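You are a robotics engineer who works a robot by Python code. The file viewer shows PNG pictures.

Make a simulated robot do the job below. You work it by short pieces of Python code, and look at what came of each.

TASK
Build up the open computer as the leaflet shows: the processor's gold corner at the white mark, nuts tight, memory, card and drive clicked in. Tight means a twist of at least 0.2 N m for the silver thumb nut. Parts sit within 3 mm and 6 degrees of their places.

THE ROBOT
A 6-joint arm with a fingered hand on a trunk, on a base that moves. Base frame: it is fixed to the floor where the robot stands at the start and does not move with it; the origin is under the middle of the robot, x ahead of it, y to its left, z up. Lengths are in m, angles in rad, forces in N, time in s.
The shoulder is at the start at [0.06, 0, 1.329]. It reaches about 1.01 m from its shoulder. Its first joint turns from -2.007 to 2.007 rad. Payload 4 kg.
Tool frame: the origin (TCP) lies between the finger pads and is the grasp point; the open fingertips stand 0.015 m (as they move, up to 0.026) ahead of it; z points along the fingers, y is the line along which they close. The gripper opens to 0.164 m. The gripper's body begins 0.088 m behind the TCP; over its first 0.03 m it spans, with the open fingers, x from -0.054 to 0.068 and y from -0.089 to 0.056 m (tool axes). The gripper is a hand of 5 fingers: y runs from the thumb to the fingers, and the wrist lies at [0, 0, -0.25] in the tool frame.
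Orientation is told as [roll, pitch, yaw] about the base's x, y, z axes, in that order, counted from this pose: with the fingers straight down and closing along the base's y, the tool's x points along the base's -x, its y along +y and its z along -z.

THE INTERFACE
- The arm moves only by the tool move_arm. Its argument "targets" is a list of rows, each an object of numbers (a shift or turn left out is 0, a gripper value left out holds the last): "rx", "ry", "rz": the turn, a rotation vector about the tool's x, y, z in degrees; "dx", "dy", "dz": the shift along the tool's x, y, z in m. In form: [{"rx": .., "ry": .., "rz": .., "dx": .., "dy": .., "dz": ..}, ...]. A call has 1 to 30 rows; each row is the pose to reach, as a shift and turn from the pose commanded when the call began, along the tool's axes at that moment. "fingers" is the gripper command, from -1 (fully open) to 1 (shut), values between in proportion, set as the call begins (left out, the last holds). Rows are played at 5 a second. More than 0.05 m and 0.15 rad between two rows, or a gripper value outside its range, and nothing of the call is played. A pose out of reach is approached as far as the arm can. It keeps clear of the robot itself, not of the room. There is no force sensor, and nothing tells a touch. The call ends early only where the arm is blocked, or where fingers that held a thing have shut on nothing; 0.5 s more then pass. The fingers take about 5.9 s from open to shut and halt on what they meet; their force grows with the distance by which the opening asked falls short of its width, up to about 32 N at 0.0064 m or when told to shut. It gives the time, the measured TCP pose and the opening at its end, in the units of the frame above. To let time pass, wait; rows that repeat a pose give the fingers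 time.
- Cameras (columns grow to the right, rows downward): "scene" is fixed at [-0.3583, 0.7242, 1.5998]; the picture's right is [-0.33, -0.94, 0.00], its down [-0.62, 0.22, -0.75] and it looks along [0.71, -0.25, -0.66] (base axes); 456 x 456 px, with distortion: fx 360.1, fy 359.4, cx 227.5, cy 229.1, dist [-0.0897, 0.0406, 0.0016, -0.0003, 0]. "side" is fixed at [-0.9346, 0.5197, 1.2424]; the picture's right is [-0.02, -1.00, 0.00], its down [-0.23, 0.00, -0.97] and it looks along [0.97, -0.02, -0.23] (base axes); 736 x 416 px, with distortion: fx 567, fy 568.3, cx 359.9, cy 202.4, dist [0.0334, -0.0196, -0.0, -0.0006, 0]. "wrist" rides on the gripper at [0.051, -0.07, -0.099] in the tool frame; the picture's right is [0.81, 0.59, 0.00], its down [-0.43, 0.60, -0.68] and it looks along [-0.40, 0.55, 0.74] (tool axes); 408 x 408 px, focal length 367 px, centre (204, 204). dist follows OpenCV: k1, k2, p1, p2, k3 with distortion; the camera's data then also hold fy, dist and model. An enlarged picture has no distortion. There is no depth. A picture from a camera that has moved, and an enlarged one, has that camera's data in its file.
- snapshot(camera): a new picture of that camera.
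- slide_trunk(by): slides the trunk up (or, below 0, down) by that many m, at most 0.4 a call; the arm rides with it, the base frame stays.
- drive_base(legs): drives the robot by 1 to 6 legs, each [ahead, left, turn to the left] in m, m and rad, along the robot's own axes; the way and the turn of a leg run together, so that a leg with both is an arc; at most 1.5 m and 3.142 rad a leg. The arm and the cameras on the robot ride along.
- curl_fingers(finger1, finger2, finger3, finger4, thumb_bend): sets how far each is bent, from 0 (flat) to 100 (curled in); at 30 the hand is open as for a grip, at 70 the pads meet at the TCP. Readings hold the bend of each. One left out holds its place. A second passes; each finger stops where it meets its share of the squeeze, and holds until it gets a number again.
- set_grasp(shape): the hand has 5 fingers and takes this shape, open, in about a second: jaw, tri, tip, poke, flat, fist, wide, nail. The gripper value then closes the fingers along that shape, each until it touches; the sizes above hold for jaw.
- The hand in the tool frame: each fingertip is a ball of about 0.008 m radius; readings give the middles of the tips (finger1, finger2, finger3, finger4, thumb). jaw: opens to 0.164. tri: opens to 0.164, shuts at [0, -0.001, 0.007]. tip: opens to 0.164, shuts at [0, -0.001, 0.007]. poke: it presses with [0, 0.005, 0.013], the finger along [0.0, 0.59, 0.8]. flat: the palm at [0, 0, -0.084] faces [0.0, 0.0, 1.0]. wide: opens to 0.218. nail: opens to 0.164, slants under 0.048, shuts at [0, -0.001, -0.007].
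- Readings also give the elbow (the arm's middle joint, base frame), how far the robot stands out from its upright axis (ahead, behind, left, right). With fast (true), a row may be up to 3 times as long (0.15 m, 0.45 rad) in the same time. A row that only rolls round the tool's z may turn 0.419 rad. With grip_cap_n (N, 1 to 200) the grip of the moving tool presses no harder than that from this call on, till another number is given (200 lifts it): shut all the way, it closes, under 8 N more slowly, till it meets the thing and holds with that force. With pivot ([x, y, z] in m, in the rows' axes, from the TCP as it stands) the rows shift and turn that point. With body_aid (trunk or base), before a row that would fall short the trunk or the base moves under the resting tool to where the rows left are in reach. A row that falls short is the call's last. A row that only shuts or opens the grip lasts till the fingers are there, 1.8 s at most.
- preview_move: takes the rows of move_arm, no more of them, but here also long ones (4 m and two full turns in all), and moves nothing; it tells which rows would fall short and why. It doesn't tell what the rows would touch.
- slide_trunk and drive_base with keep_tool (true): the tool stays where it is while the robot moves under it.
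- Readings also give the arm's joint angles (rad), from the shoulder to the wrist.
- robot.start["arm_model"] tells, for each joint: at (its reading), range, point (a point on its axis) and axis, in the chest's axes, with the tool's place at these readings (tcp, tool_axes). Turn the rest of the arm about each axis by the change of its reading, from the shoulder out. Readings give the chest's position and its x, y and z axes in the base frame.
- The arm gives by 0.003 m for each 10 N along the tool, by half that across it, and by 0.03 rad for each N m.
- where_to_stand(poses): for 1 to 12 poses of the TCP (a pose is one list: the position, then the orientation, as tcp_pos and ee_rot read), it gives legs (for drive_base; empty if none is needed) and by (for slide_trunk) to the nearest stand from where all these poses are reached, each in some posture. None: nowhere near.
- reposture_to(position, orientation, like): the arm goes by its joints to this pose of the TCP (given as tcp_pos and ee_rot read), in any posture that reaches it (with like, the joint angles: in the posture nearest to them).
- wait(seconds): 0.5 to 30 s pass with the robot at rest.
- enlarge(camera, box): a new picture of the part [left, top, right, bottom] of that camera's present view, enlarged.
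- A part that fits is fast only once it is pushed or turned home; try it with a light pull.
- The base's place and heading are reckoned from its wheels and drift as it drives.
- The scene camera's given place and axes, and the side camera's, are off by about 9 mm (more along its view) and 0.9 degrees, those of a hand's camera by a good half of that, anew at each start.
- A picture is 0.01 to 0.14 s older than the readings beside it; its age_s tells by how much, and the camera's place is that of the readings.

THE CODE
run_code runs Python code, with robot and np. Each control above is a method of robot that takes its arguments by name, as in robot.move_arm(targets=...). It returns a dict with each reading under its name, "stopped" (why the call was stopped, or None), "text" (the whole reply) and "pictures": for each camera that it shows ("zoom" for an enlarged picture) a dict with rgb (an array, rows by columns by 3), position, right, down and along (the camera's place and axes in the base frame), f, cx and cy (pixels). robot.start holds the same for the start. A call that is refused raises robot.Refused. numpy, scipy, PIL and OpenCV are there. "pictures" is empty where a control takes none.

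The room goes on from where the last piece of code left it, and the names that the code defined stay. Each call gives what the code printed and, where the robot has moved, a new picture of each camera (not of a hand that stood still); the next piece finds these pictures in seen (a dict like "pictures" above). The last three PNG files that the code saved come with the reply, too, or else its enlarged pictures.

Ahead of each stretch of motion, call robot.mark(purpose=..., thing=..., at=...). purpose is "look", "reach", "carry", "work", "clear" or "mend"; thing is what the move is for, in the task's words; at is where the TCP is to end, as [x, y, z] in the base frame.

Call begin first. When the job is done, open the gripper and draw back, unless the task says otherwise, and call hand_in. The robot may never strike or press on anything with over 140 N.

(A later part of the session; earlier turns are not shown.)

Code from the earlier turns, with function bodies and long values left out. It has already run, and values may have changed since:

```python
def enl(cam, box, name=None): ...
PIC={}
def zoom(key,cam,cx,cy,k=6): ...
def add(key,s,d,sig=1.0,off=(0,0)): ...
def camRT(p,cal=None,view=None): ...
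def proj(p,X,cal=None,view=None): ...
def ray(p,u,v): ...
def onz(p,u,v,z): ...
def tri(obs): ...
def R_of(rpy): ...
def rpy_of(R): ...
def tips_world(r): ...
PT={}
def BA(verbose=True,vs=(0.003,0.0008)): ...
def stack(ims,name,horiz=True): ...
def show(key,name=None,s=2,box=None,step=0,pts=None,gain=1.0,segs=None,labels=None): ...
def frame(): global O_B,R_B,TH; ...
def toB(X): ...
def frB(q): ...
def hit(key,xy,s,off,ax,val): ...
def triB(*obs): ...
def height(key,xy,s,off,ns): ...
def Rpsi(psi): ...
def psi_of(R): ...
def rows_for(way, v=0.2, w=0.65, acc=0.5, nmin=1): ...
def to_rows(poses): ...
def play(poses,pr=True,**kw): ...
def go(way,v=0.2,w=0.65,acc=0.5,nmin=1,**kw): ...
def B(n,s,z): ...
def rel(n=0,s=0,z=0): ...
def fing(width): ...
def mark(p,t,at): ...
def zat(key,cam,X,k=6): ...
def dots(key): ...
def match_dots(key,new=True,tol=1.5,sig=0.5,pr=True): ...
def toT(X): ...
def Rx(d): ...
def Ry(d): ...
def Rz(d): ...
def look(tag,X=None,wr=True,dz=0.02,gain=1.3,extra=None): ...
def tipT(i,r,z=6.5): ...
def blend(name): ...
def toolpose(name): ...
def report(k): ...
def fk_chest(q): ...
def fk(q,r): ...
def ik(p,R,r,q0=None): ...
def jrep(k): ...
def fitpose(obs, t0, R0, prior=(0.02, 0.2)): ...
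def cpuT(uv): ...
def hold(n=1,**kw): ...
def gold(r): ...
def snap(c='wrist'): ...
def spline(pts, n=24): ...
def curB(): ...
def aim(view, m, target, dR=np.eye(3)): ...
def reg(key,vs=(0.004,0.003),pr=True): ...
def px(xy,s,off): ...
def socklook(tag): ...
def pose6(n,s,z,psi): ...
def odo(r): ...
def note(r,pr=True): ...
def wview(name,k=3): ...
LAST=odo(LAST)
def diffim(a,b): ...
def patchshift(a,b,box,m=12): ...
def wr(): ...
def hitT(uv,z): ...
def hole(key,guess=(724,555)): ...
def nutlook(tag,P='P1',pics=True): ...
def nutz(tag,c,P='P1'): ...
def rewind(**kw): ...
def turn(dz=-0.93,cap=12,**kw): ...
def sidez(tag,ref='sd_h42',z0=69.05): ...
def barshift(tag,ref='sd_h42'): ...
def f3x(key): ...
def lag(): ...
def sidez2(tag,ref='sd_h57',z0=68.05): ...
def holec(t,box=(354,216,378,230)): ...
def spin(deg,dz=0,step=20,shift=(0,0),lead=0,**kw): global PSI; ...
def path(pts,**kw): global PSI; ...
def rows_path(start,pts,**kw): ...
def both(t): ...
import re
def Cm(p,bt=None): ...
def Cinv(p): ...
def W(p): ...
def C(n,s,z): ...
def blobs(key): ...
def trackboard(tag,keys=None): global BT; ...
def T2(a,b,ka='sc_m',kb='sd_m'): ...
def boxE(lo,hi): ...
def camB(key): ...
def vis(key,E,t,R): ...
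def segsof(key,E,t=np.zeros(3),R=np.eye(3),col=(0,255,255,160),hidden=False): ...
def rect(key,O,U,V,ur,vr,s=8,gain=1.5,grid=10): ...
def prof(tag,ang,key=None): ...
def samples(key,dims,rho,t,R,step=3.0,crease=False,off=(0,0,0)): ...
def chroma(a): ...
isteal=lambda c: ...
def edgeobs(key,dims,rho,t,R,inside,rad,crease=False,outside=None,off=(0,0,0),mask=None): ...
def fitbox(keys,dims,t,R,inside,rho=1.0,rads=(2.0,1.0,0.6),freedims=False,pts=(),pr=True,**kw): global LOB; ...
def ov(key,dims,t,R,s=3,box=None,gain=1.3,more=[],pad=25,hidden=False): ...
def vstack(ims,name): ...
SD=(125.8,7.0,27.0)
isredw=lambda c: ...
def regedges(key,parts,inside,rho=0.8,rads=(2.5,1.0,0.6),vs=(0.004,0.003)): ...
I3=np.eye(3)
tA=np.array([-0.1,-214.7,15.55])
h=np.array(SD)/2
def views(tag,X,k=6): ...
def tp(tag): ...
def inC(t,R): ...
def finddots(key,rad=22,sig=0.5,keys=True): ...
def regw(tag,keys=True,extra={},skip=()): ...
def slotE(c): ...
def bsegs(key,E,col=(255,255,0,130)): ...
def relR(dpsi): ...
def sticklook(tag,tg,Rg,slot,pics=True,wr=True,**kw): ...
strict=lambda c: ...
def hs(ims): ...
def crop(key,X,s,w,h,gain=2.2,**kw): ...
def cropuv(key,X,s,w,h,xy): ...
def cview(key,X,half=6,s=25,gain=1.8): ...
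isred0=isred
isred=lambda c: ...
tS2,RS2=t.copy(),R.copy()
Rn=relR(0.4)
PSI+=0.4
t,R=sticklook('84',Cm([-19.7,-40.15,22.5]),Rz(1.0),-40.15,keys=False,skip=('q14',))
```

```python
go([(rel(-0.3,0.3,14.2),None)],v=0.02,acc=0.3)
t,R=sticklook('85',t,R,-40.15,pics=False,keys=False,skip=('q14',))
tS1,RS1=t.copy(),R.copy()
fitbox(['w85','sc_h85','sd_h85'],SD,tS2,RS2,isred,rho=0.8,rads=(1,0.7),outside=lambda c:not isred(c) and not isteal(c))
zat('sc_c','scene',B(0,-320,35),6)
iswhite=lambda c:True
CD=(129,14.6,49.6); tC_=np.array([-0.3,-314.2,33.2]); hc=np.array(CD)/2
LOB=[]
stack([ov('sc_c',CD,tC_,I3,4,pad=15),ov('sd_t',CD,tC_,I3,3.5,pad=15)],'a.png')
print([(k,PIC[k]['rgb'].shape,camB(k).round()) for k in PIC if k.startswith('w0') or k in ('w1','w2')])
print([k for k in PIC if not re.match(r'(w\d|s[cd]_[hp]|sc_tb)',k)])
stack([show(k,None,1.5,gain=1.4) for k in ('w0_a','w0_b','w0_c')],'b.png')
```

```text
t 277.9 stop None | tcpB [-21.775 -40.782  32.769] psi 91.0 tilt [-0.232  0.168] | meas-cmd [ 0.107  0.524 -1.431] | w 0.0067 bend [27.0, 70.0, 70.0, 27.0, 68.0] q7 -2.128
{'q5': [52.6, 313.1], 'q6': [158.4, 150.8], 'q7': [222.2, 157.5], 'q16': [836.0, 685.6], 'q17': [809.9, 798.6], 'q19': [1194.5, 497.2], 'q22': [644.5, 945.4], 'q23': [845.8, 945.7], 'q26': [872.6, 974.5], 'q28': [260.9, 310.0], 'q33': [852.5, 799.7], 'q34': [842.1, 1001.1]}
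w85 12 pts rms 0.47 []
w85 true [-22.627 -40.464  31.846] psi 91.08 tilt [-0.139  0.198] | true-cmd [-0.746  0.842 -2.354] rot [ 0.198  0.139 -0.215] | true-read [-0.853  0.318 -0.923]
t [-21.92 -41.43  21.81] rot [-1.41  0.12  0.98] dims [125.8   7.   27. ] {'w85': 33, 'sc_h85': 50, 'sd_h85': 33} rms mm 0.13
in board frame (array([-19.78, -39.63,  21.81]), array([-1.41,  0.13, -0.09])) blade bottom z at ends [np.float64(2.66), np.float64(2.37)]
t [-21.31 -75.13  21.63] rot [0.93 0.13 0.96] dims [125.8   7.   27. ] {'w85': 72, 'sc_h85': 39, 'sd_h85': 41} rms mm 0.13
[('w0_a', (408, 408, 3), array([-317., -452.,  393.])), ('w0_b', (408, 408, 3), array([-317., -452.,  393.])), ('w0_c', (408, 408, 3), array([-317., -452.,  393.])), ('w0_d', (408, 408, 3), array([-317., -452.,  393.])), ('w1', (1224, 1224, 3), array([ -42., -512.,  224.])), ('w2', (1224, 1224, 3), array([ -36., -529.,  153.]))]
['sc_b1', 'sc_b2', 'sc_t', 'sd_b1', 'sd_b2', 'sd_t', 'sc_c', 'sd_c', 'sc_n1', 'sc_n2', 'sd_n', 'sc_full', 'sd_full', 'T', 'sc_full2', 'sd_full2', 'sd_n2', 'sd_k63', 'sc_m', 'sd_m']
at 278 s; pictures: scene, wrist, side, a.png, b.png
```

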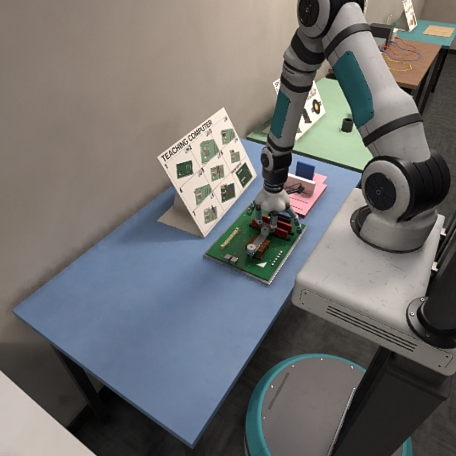

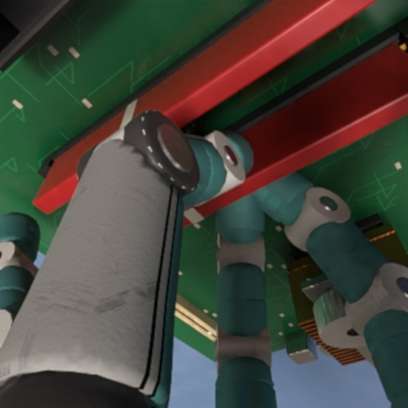

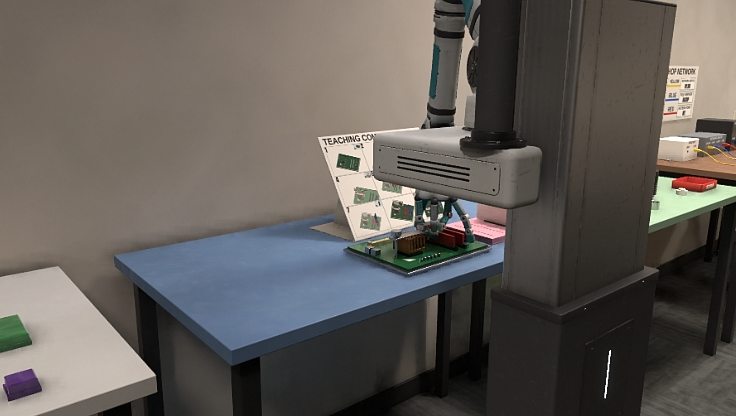

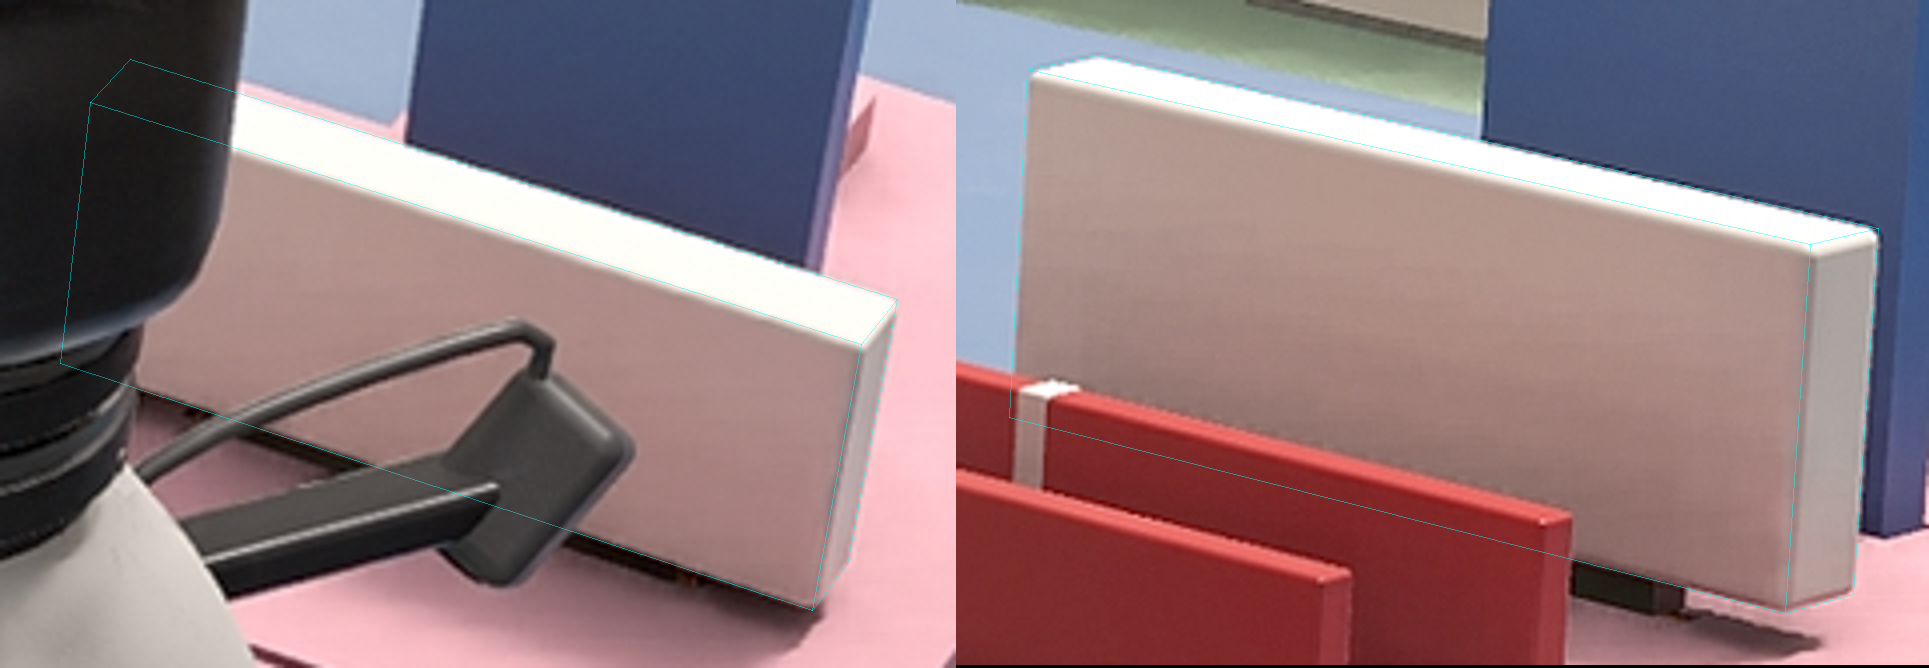

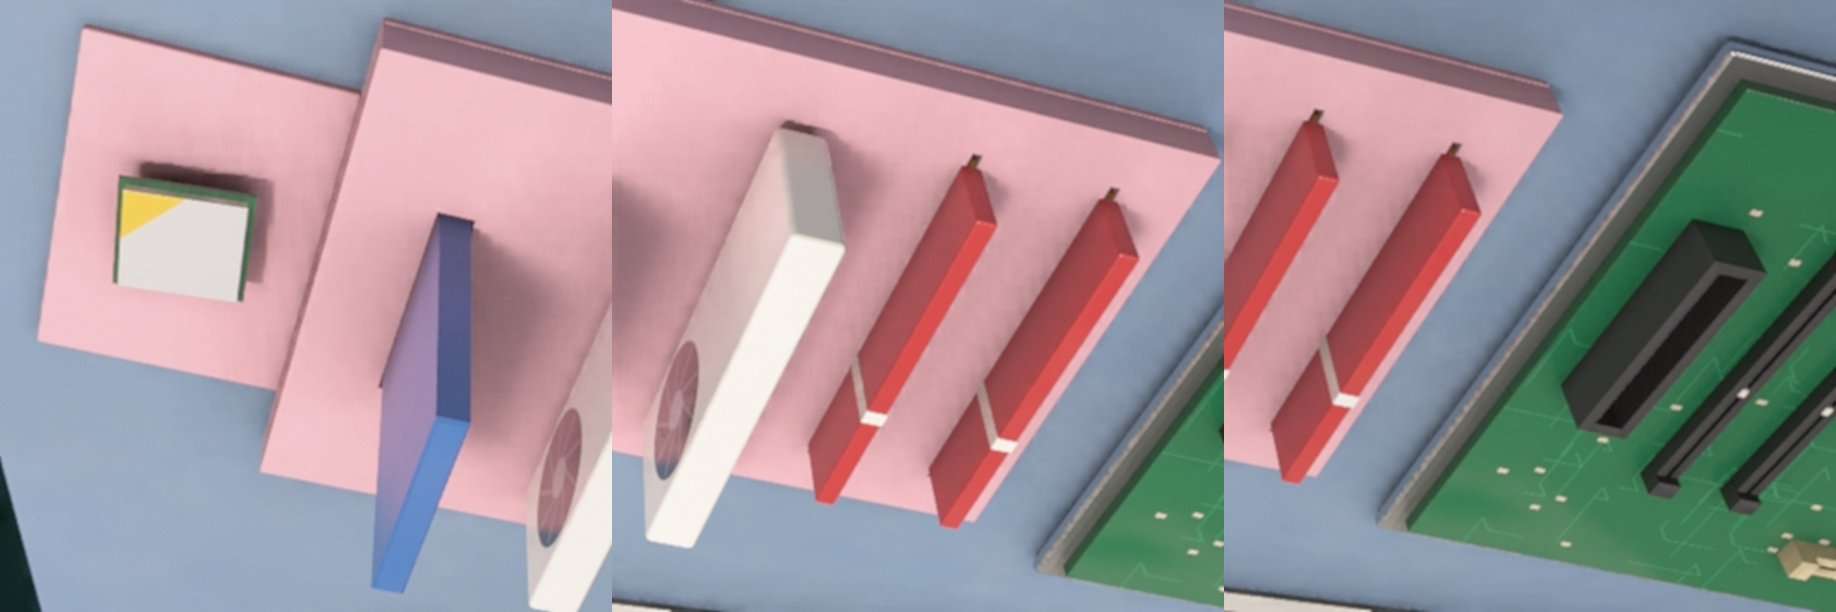

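```python
mark('clear','memory',rel(0,0,50))
hold(1,fingers=fing(0.0135))
print(LAST['fingertips'])
c0=curB(); print(c0)
go([(rel(0,0.3,22),None)],v=0.06,acc=0.25)
mark('reach','card',B(-0.3,-312.5,57.5))
path([(c0[0],c0[1],98,91),(-0.3,-312.0,106,90),(-0.3,-312.0,80,90)],v=0.14,acc=0.45,fingers=fing(0.0235))
print(LAST['fingertips'])
views('86',(0,-320,45))
DD=(69.8,9.6,100); tD=np.array([-0.1,-375.0,37.3]); hd=np.array(DD)/2
show('w86','a.png',1,segs=segsof('w86',boxE(-hc,hc),tC_)+segsof('w86',boxE(-hd,hd),tD)+segsof('w86',boxE(-h,h),tS2,RS2)+segsof('w86',boxE((-84.75,-409.5,-16),(84.75,-190.25,1.66))),gain=1.2)
show('sc_h86','b.png',2.3,segs=segsof('sc_h86',boxE(-hc,hc),tC_)+segsof('sc_h86',boxE(-hd,hd),tD),gain=1.2)
```

```text
t 279.2 stop None | tcpB [-20.931 -40.689  35.069] psi 91.0 tilt [-0.116  0.055] | meas-cmd [0.95  0.616 0.869] | w 0.0135 bend [22.0, 68.0, 68.0, 22.0, 67.0] q7 -2.129
[[0.0957, -0.0313, 0.0011], [0.0082, 0.0111, 0.0063], [-0.0089, 0.0113, 0.0057], [-0.095, -0.0307, 0.002], [0.0003, -0.0128, 0.0053]]
[-21.881 -41.306  34.2    91.3  ]
t 280.5 stop None | tcpB [-23.118 -40.858  57.369] psi 91.0 tilt [-0.116  0.055] | meas-cmd [-1.237  0.147  1.169] | w 0.0145 bend [6.0, 67.0, 67.0, 7.0, 66.0] q7 -2.129
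t 284.2 stop None | tcpB [   0.676 -311.335   80.669] psi 90.2 tilt [0.114 0.058] | meas-cmd [0.976 0.665 0.669] | w 0.0238 bend [5.0, 64.0, 65.0, 7.0, 64.0] q7 -2.496
[[0.11, -0.0352, -0.0068], [0.0117, 0.016, 0.0073], [-0.012, 0.0163, 0.0062], [-0.1093, -0.0356, -0.0063], [-0.0002, -0.019, 0.0061]]
at 284 s; pictures: scene, wrist, side, a.png, b.png
```

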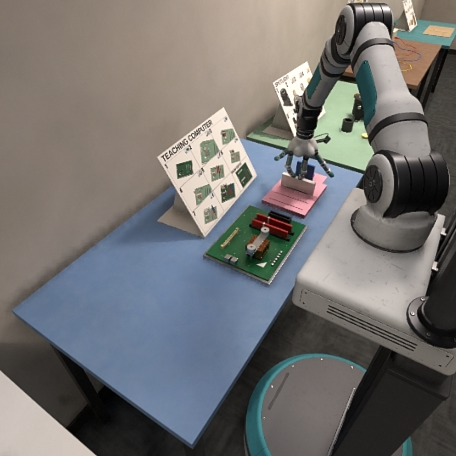

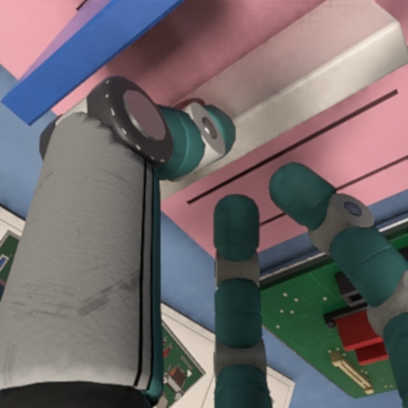

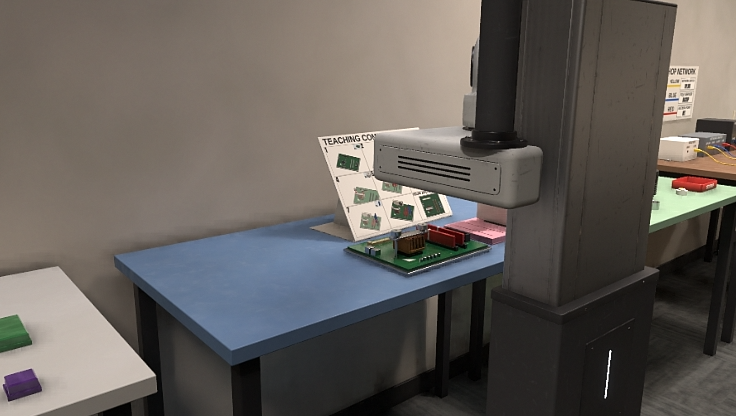

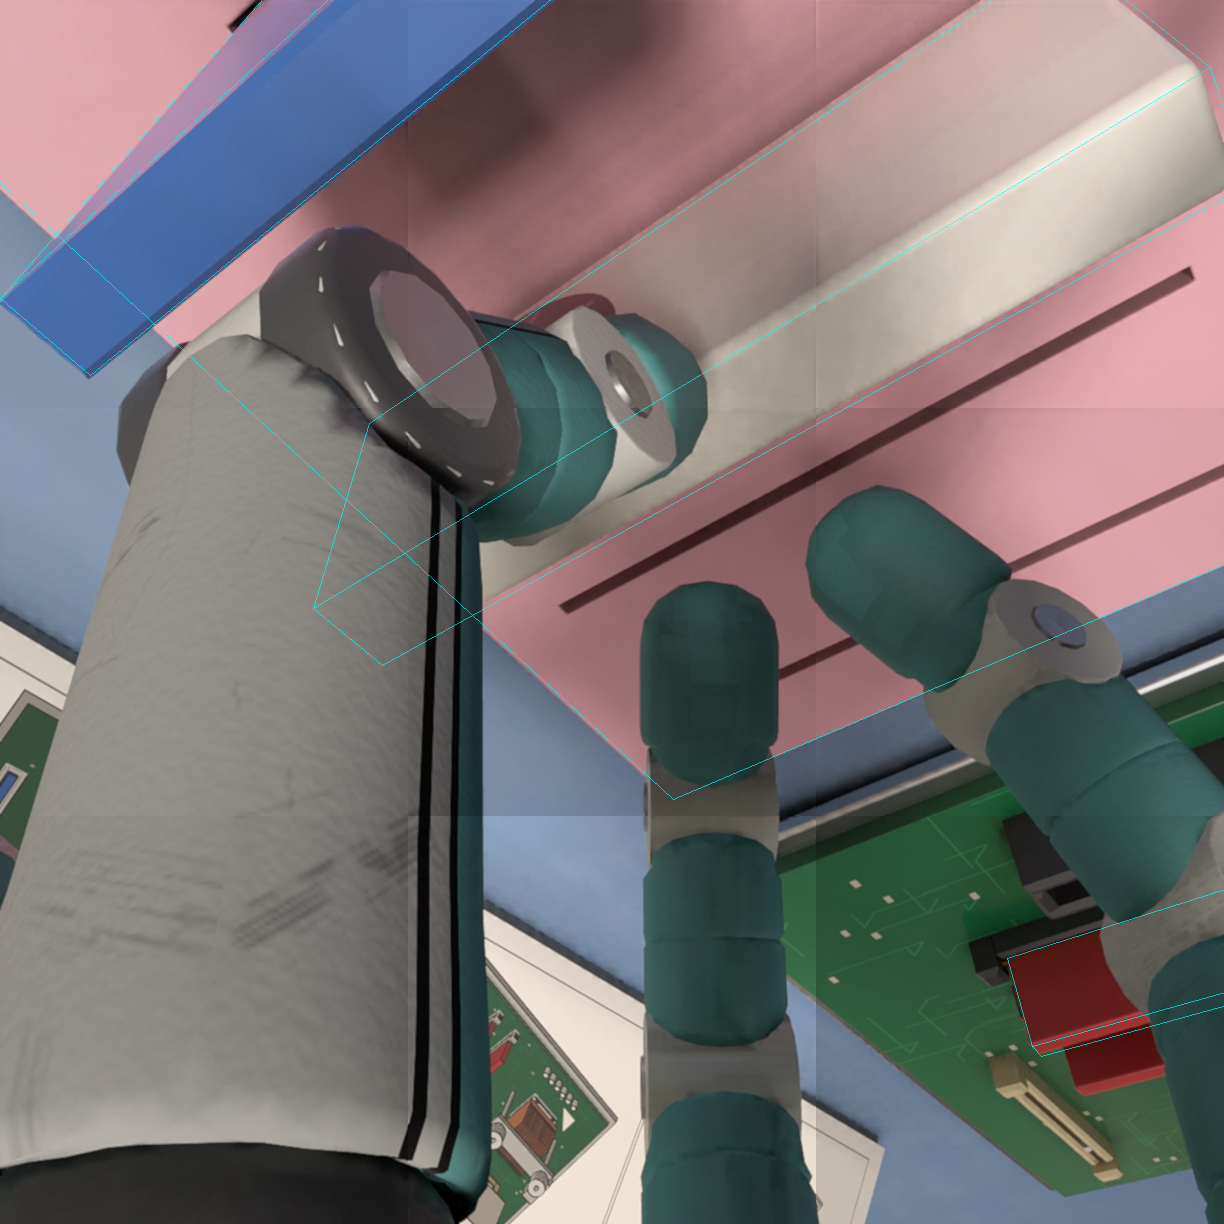

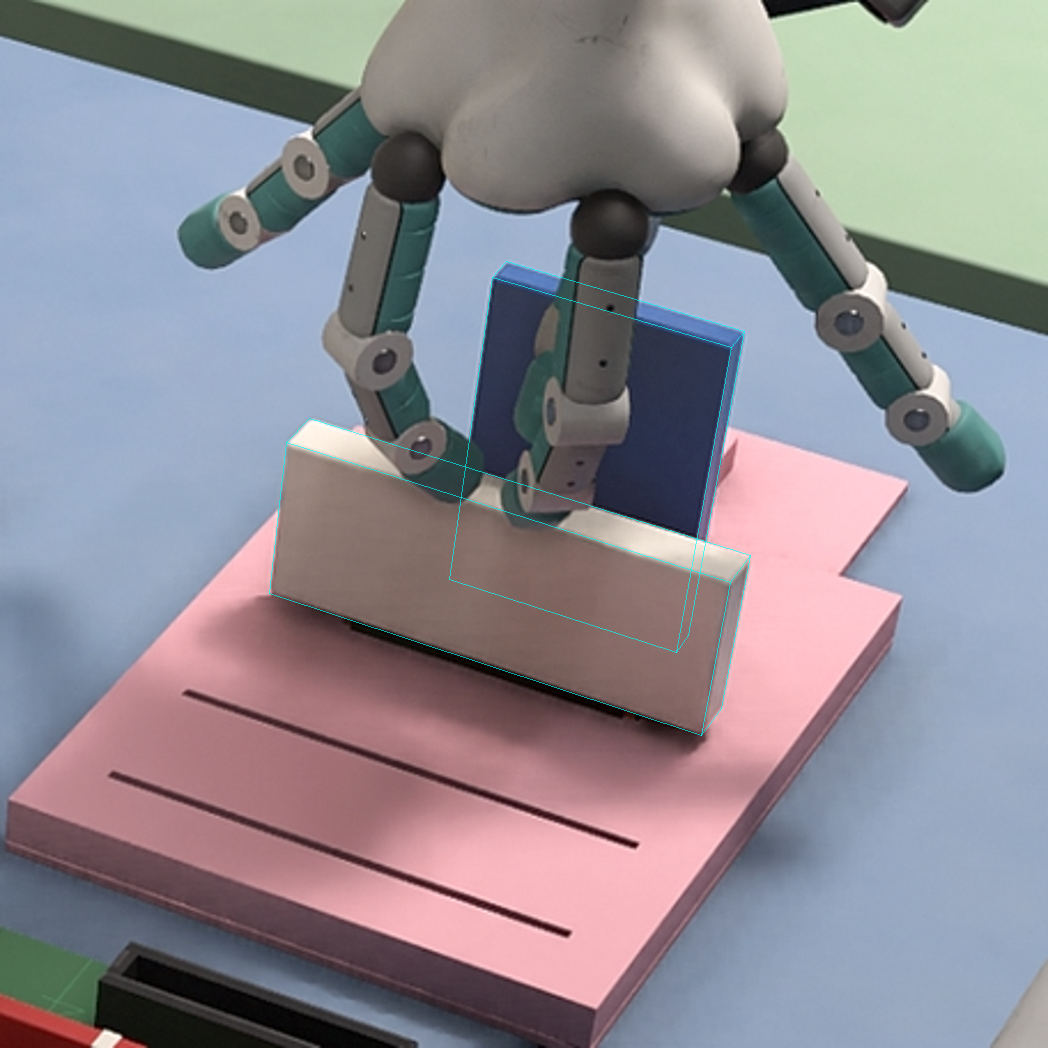

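```python
PT['ts1']=B(66.9,-259.65,1.66); PT['ts2']=B(-66.95,-259.7,1.66)
regw('86',keys=False,extra={'ts1':(563.5,608),'ts2':(1192,272.5)})
anyc=lambda c:c.sum()>150 and not isteal(c) and not isred(c) and c[2]<1.1*c[0]
notteal=lambda c:not isteal(c) and not isred(c)
tC1,RC1=fitbox(['w86','sc_h86','sd_t','w71','w0_b'],CD,tC_,I3,anyc,rho=2.0,rads=(1.2,0.8,0.6),freedims=True,outside=notteal)
isblue=lambda c:c[2]>1.25*c[0] and c[2]>1.27*c[1]
tD1,RD1=fitbox(['w86','sc_m','sd_t','w71','w0_a'],DD,tD,I3,isblue,rho=0.1,rads=(1.2,0.8,0.6),freedims=True,outside=lambda c:not isteal(c) and not isblue(c),mask=lambda k,X:X[2]<20)
hs([ov('sc_m',DD,tD1,RD1,5,pad=10),ov('sd_t',DD,tD1,RD1,4,pad=10),ov('w0_a',DD,tD1,RD1,3.3,pad=10)]).save('a.png')
hs([show('w86',None,4,[0,150,220,400],gain=1.3),show('w86',None,5,[960,1030,1160,1200],gain=1.3)]).save('b.png')
```

```text
{'q0': [855.5, 884.0], 'q1': [845.5, 933.7], 'q2': [888.6, 899.4], 'q3': [876.4, 935.9], 'q4': [834.0, 980.0], 'q5': [974.5, 895.9], 'q22': [1098.8, 1118.6], 'q24': [1156.9, 1159.9], 'q25': [1173.4, 1158.3], 'q29': [1013.3, 1047.8], 'ts1': [563.5, 608.0], 'ts2': [1192.0, 272.5]}
w86 12 pts rms 0.46 []
w86 true [  -0.081 -311.278   80.172] psi 90.24 tilt [0.077 0.139] | true-cmd [0.219 0.722 0.172] rot [ 0.139 -0.077  0.242] | true-read [-0.757  0.057 -0.497]
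t [  -0.06 -314.76   33.03] rot [ 0.28 -0.02 -0.07] dims [129.75  16.01  49.92] {'w86': 68, 'sc_h86': 108, 'sd_t': 94, 'w71': 42, 'w0_b': 91} rms mm 0.18
t [  -0.15 -374.81   37.42] rot [ 0.01 -0.15  0.17] dims [ 69.79   9.47 100.08] {'w86': 27, 'sc_m': 71, 'sd_t': 65, 'w71': 23, 'w0_a': 65} rms mm 0.24
at 284 s; pictures: a.png, b.png
```

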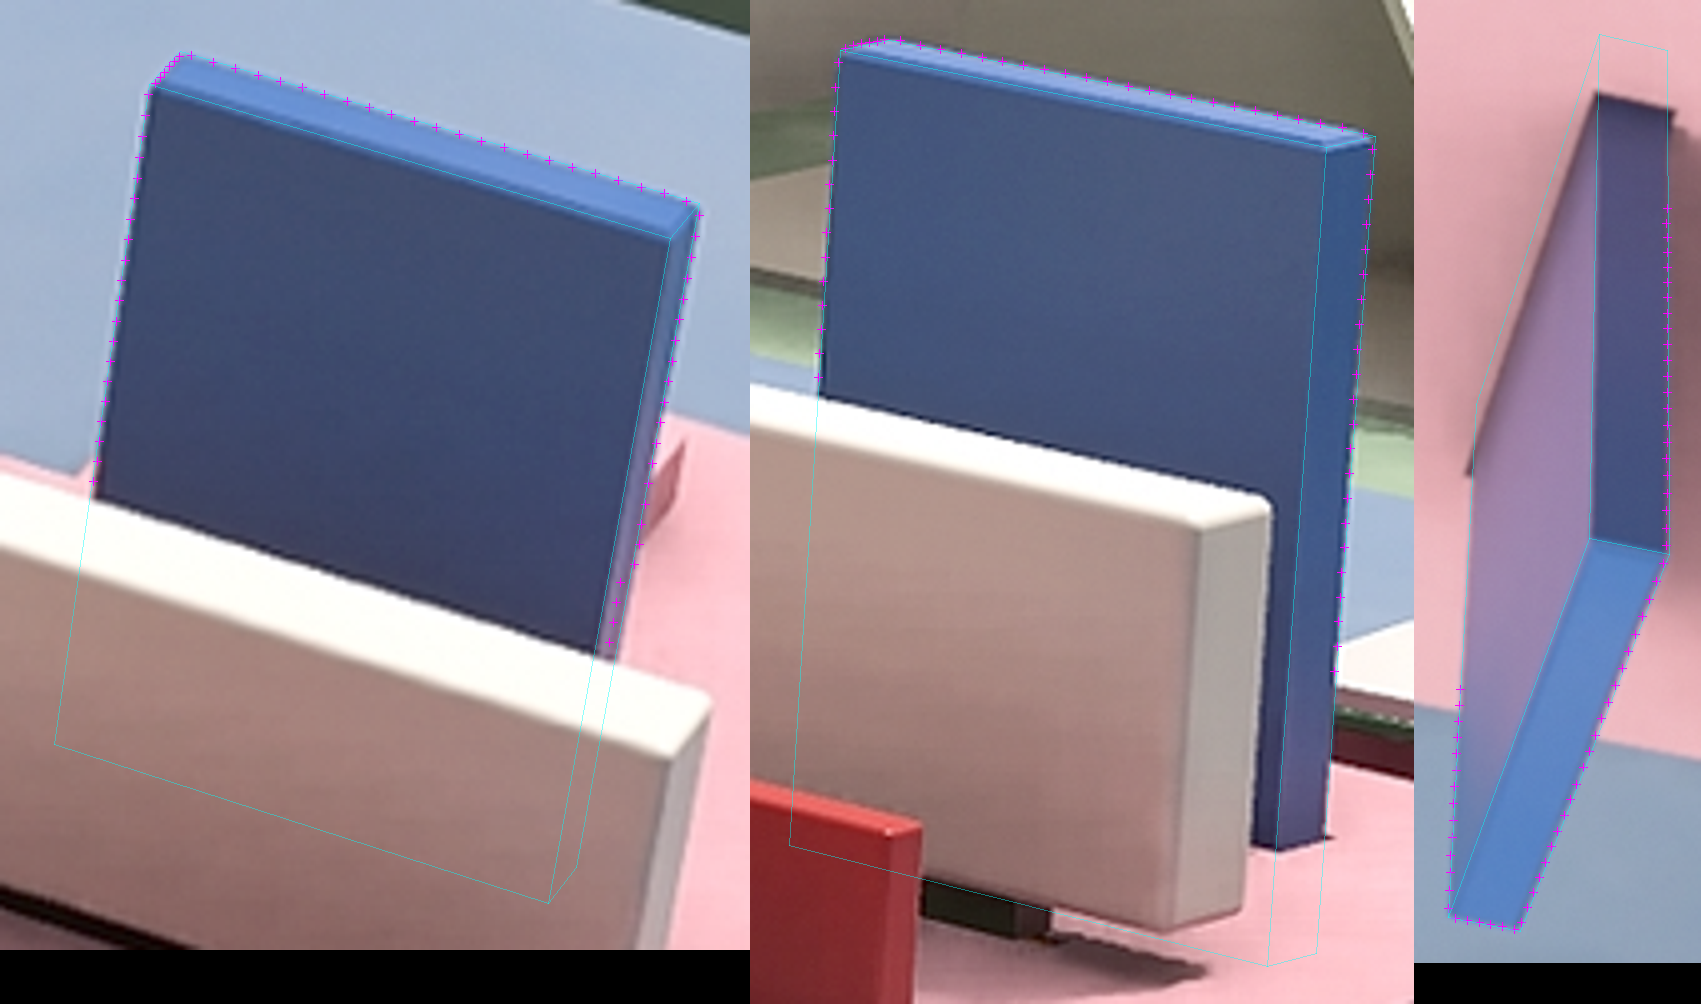

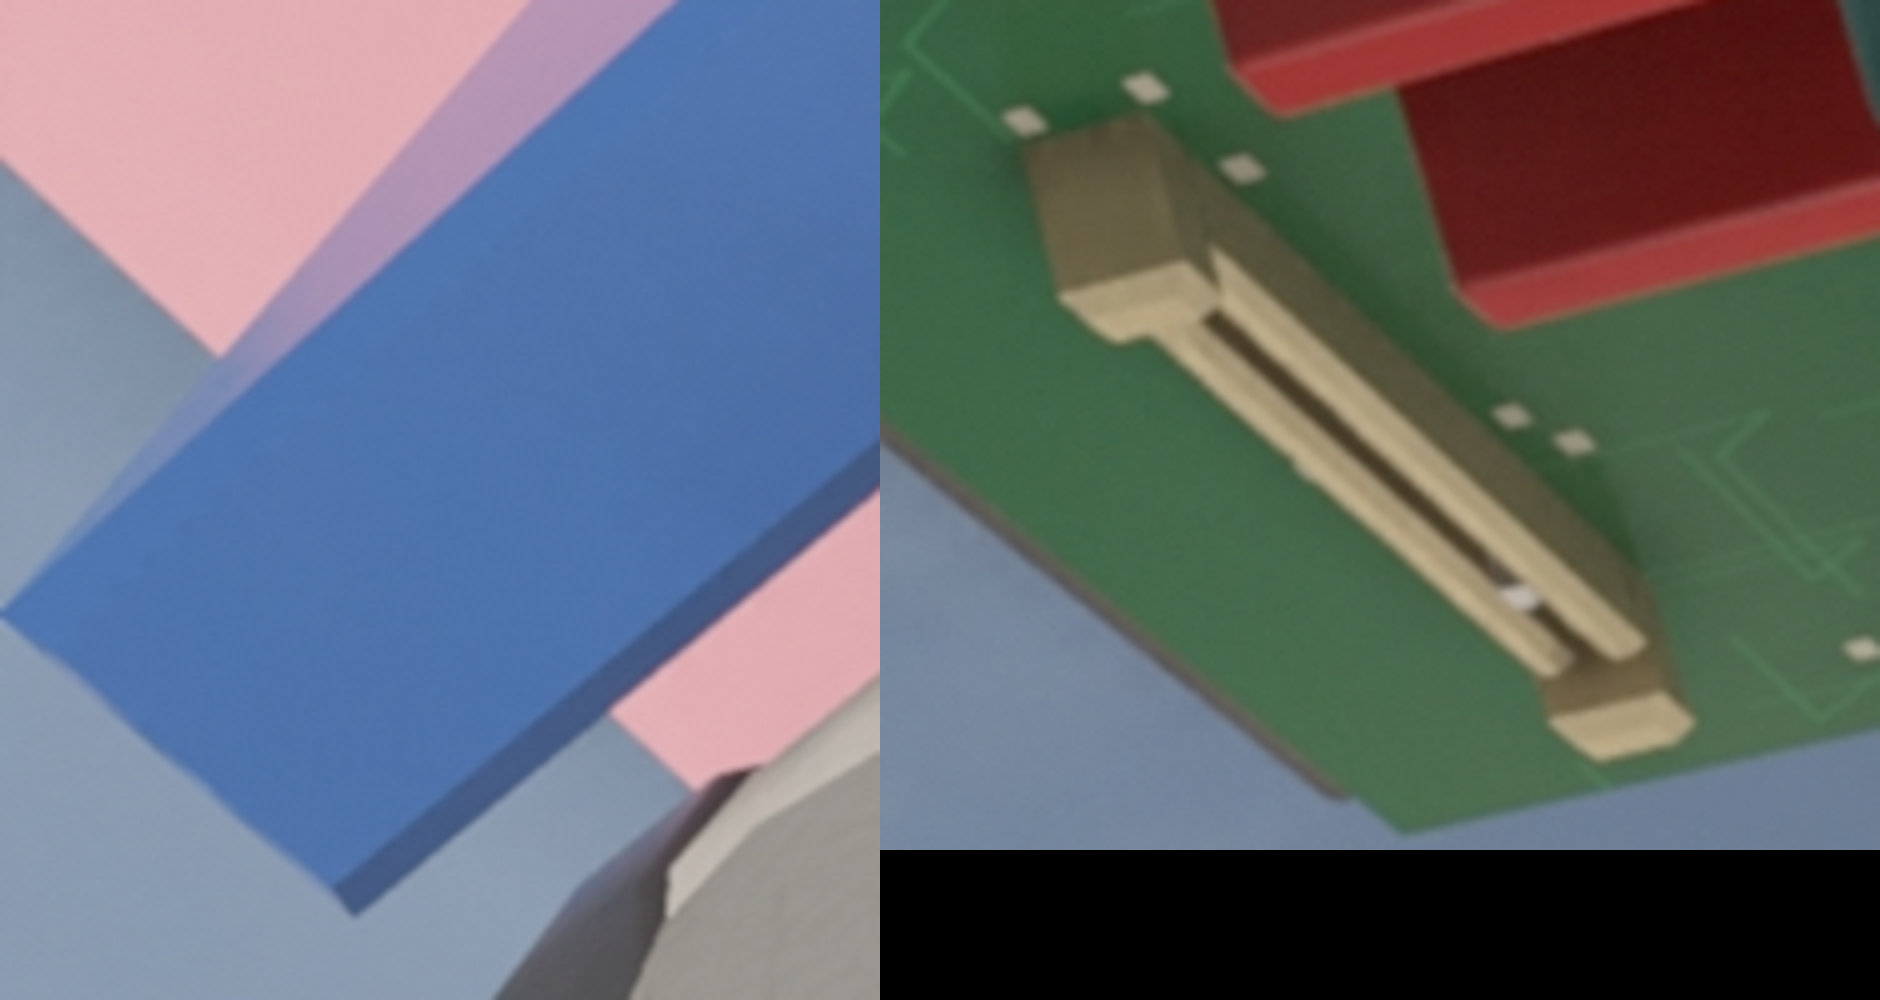

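```python
CD=(129.8,16,50); hc=np.array(CD)/2; tC_=tC1.copy(); DD=(69.8,9.5,100); hd=np.array(DD)/2; tD=tD1.copy()
go([(rel(0,-1.8,-6),None),(rel(0,-1.7,-22.4),None)],v=0.04,acc=0.3)
hold(1,fingers=1,grip_cap_n=25)
print(LAST['fingertips'])
views('87',(0,-320,45))
regw('87',keys=False)
t,R=fitbox(['w87','sc_h87'],CD,tC_,I3,anyc,rho=2.0,rads=(2,1,0.6),outside=notteal)
ov('w87',CD,t,R,0.8,[0,0,1224,1224]).save('a.png')
stack([ov('sc_h87',CD,t,R,2,[0,0,456,456]),show('sd_h87',None,2,[0,0,450,416],gain=1.3)],'b.png')
```

```text
t 285.6 stop None | tcpB [  -2.061 -314.268   57.769] psi 90.2 tilt [0.114 0.058] | meas-cmd [-1.761 -0.568  0.169] | w 0.0238 bend [5.0, 64.0, 65.0, 7.0, 64.0] q7 -2.499
t 286.9 stop None | tcpB [  -2.233 -314.002   57.469] psi 90.2 tilt [0.114 0.058] | meas-cmd [-1.933 -0.302 -0.131] | w 0.0139 bend [16.0, 68.0, 68.0, 15.0, 66.0] q7 -2.499
[[0.1006, -0.0324, -0.0004], [0.0069, 0.0108, 0.0059], [-0.0072, 0.0111, 0.0062], [-0.1026, -0.0335, -0.002], [0.0001, -0.0141, 0.0058]]
{'q0': [866.4, 959.5], 'q1': [855.2, 1007.0], 'q2': [900.9, 974.4], 'q3': [887.4, 1009.3], 'q4': [842.3, 1051.5], 'q5': [991.0, 971.0]}
w87 6 pts rms 0.15 []
w87 true [  -1.742 -313.165   58.006] psi 90.23 tilt [0.086 0.111] | true-cmd [-1.442  0.535  0.406] rot [ 0.111 -0.086  0.234] | true-read [0.491 0.837 0.537]
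t [  -0.26 -314.69   33.55] rot [ 0.28 -0.38  0.07] dims [129.8  16.   50. ] {'w87': 63, 'sc_h87': 110} rms mm 0.20
at 287 s; pictures: scene, wrist, side, a.png, b.png
```

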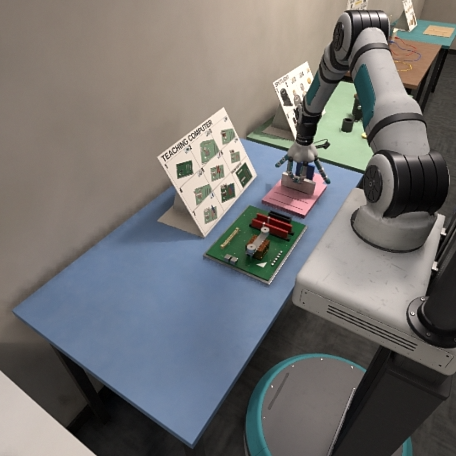

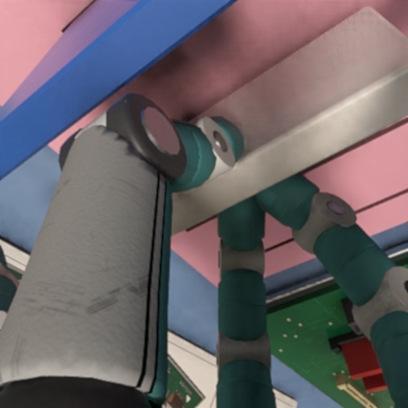

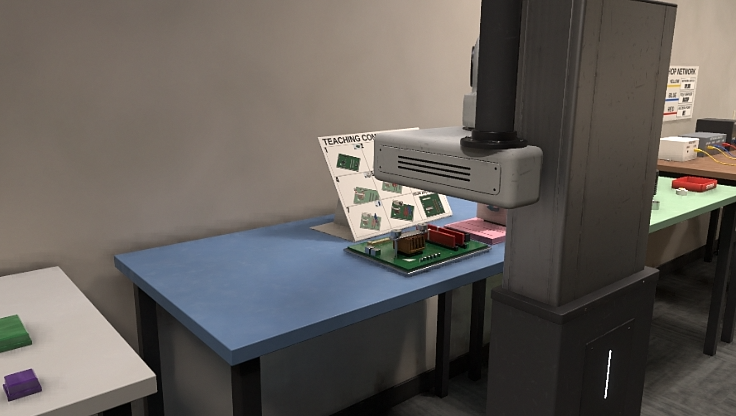

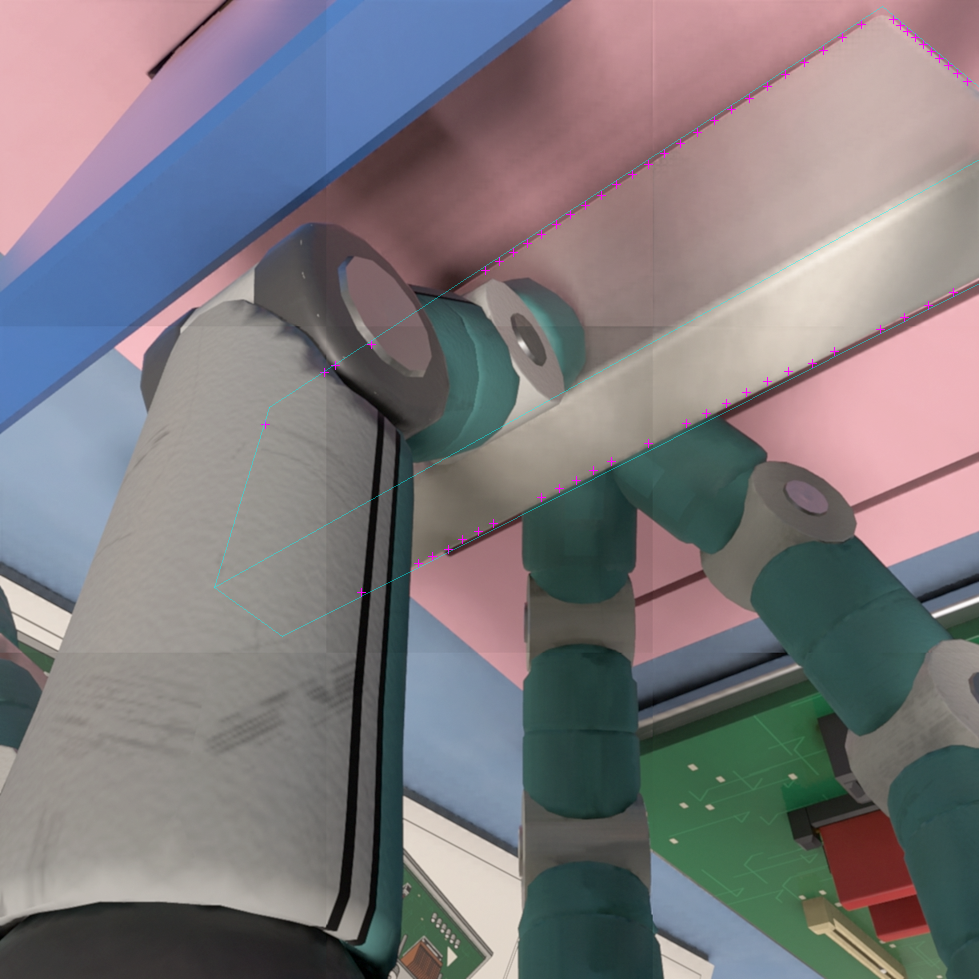

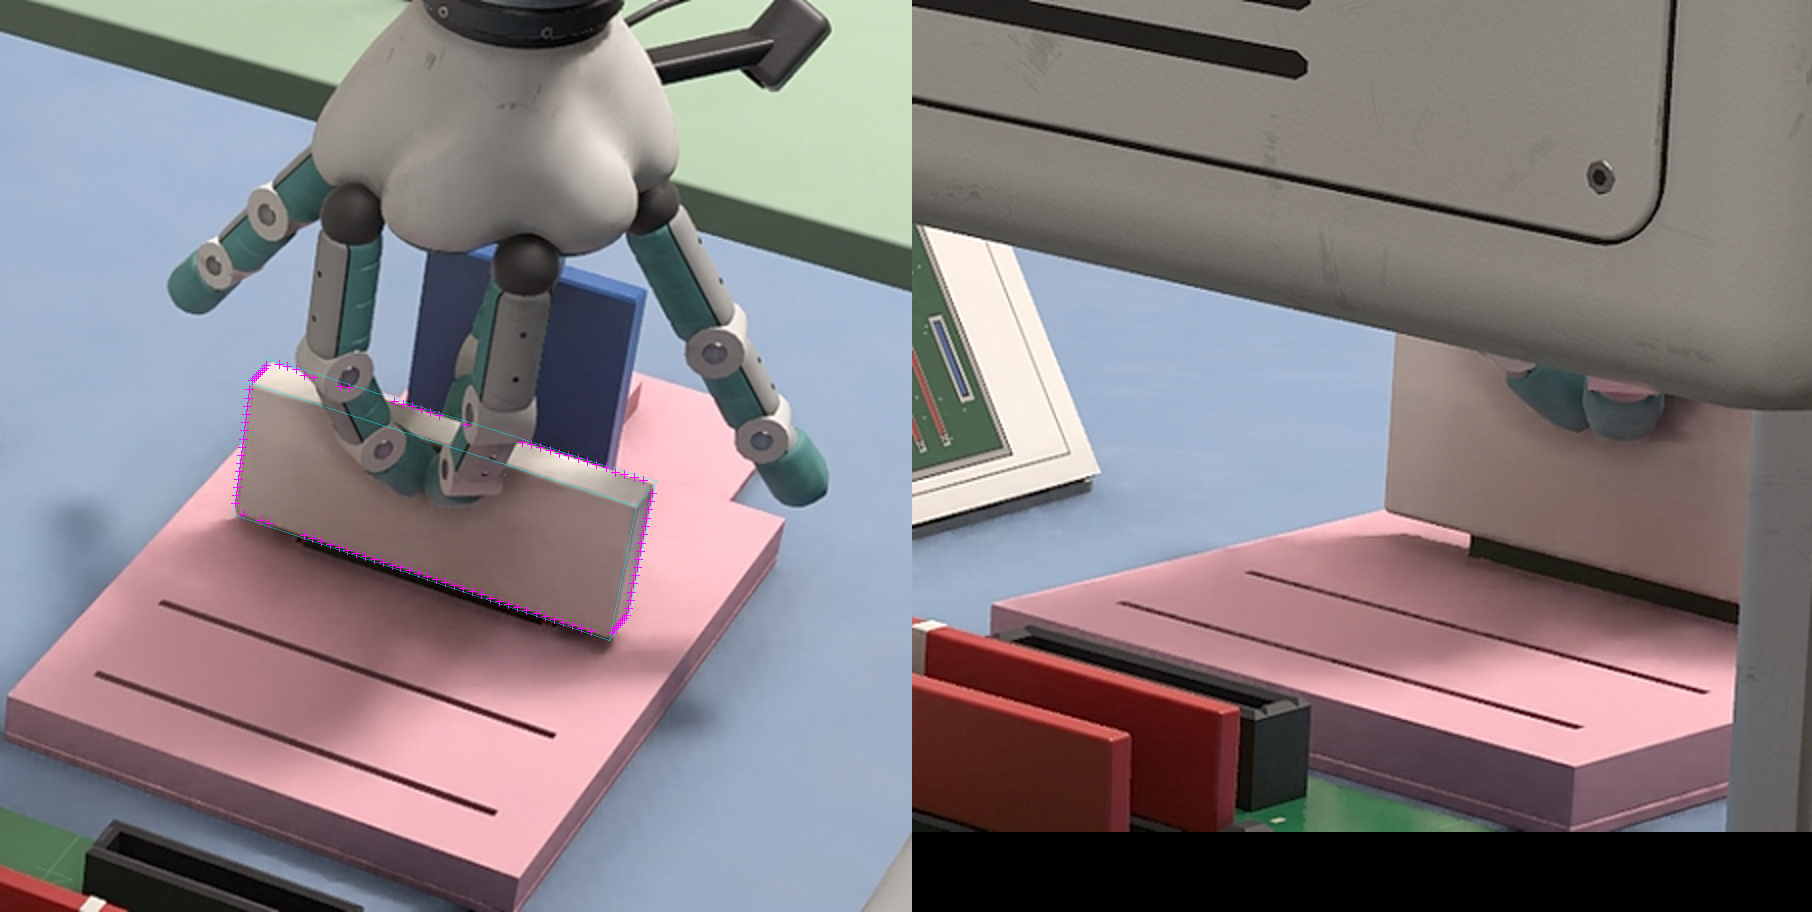

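```python
g=Cm([75.2,50,0]); print(g)
mark('carry','card',B(g[0]+1.5,g[1]+1.5,64))
c0=curB()
path([(c0[0],c0[1],112,90),(45,-190,126,62),(g[0]+1.8,g[1]+1.2,118,1.0),(g[0]+1.8,g[1]+1.2,80,1.0)],v=0.15,w=0.6,acc=0.8)
print(LAST['fingertips'])
views('88',(g[0],g[1],35)); trackboard('88'); regw('88',keys=False)
show('w88','a.png',0.9,gain=1.3); show('sc_h88','b.png',2.6,gain=1.3); show('sd_h88','c.png',3,[100,0,650,416],gain=1.4)
```

```text
[71.38  49.942  0.   ]
t 292.1 stop None | tcpB [73.034 52.003 81.569] psi 1.1 tilt [-0.112 -0.117] | meas-cmd [-0.146  0.861  1.569] | w 0.014 bend [25.0, 68.0, 68.0, 27.0, 66.0] q7 -0.253
[[0.0913, -0.0297, 0.0036], [0.0066, 0.01, 0.0066], [-0.0072, 0.0111, 0.0062], [-0.0892, -0.0287, 0.005], [-0.0002, -0.0147, 0.0051]]
board [-2.888 -1.458  1.066] 33 of 112 rms 0.04
{'q2': [36.8, 610.4], 'q3': [126.5, 613.1], 'q12': [235.4, 199.4], 'q14': [480.4, 261.9], 'q15': [437.3, 97.6], 'q22': [763.9, 134.0]}
w88 6 pts rms 0.14 []
w88 true [71.971 51.517 80.753] psi 1.16 tilt [-0.061 -0.215] | true-cmd [-1.208  0.374  0.753] rot [-0.215  0.062  0.156] | true-read [-1.062 -0.486 -0.816]
at 292 s; pictures: scene, wrist, side, a.png, b.png, c.png
```

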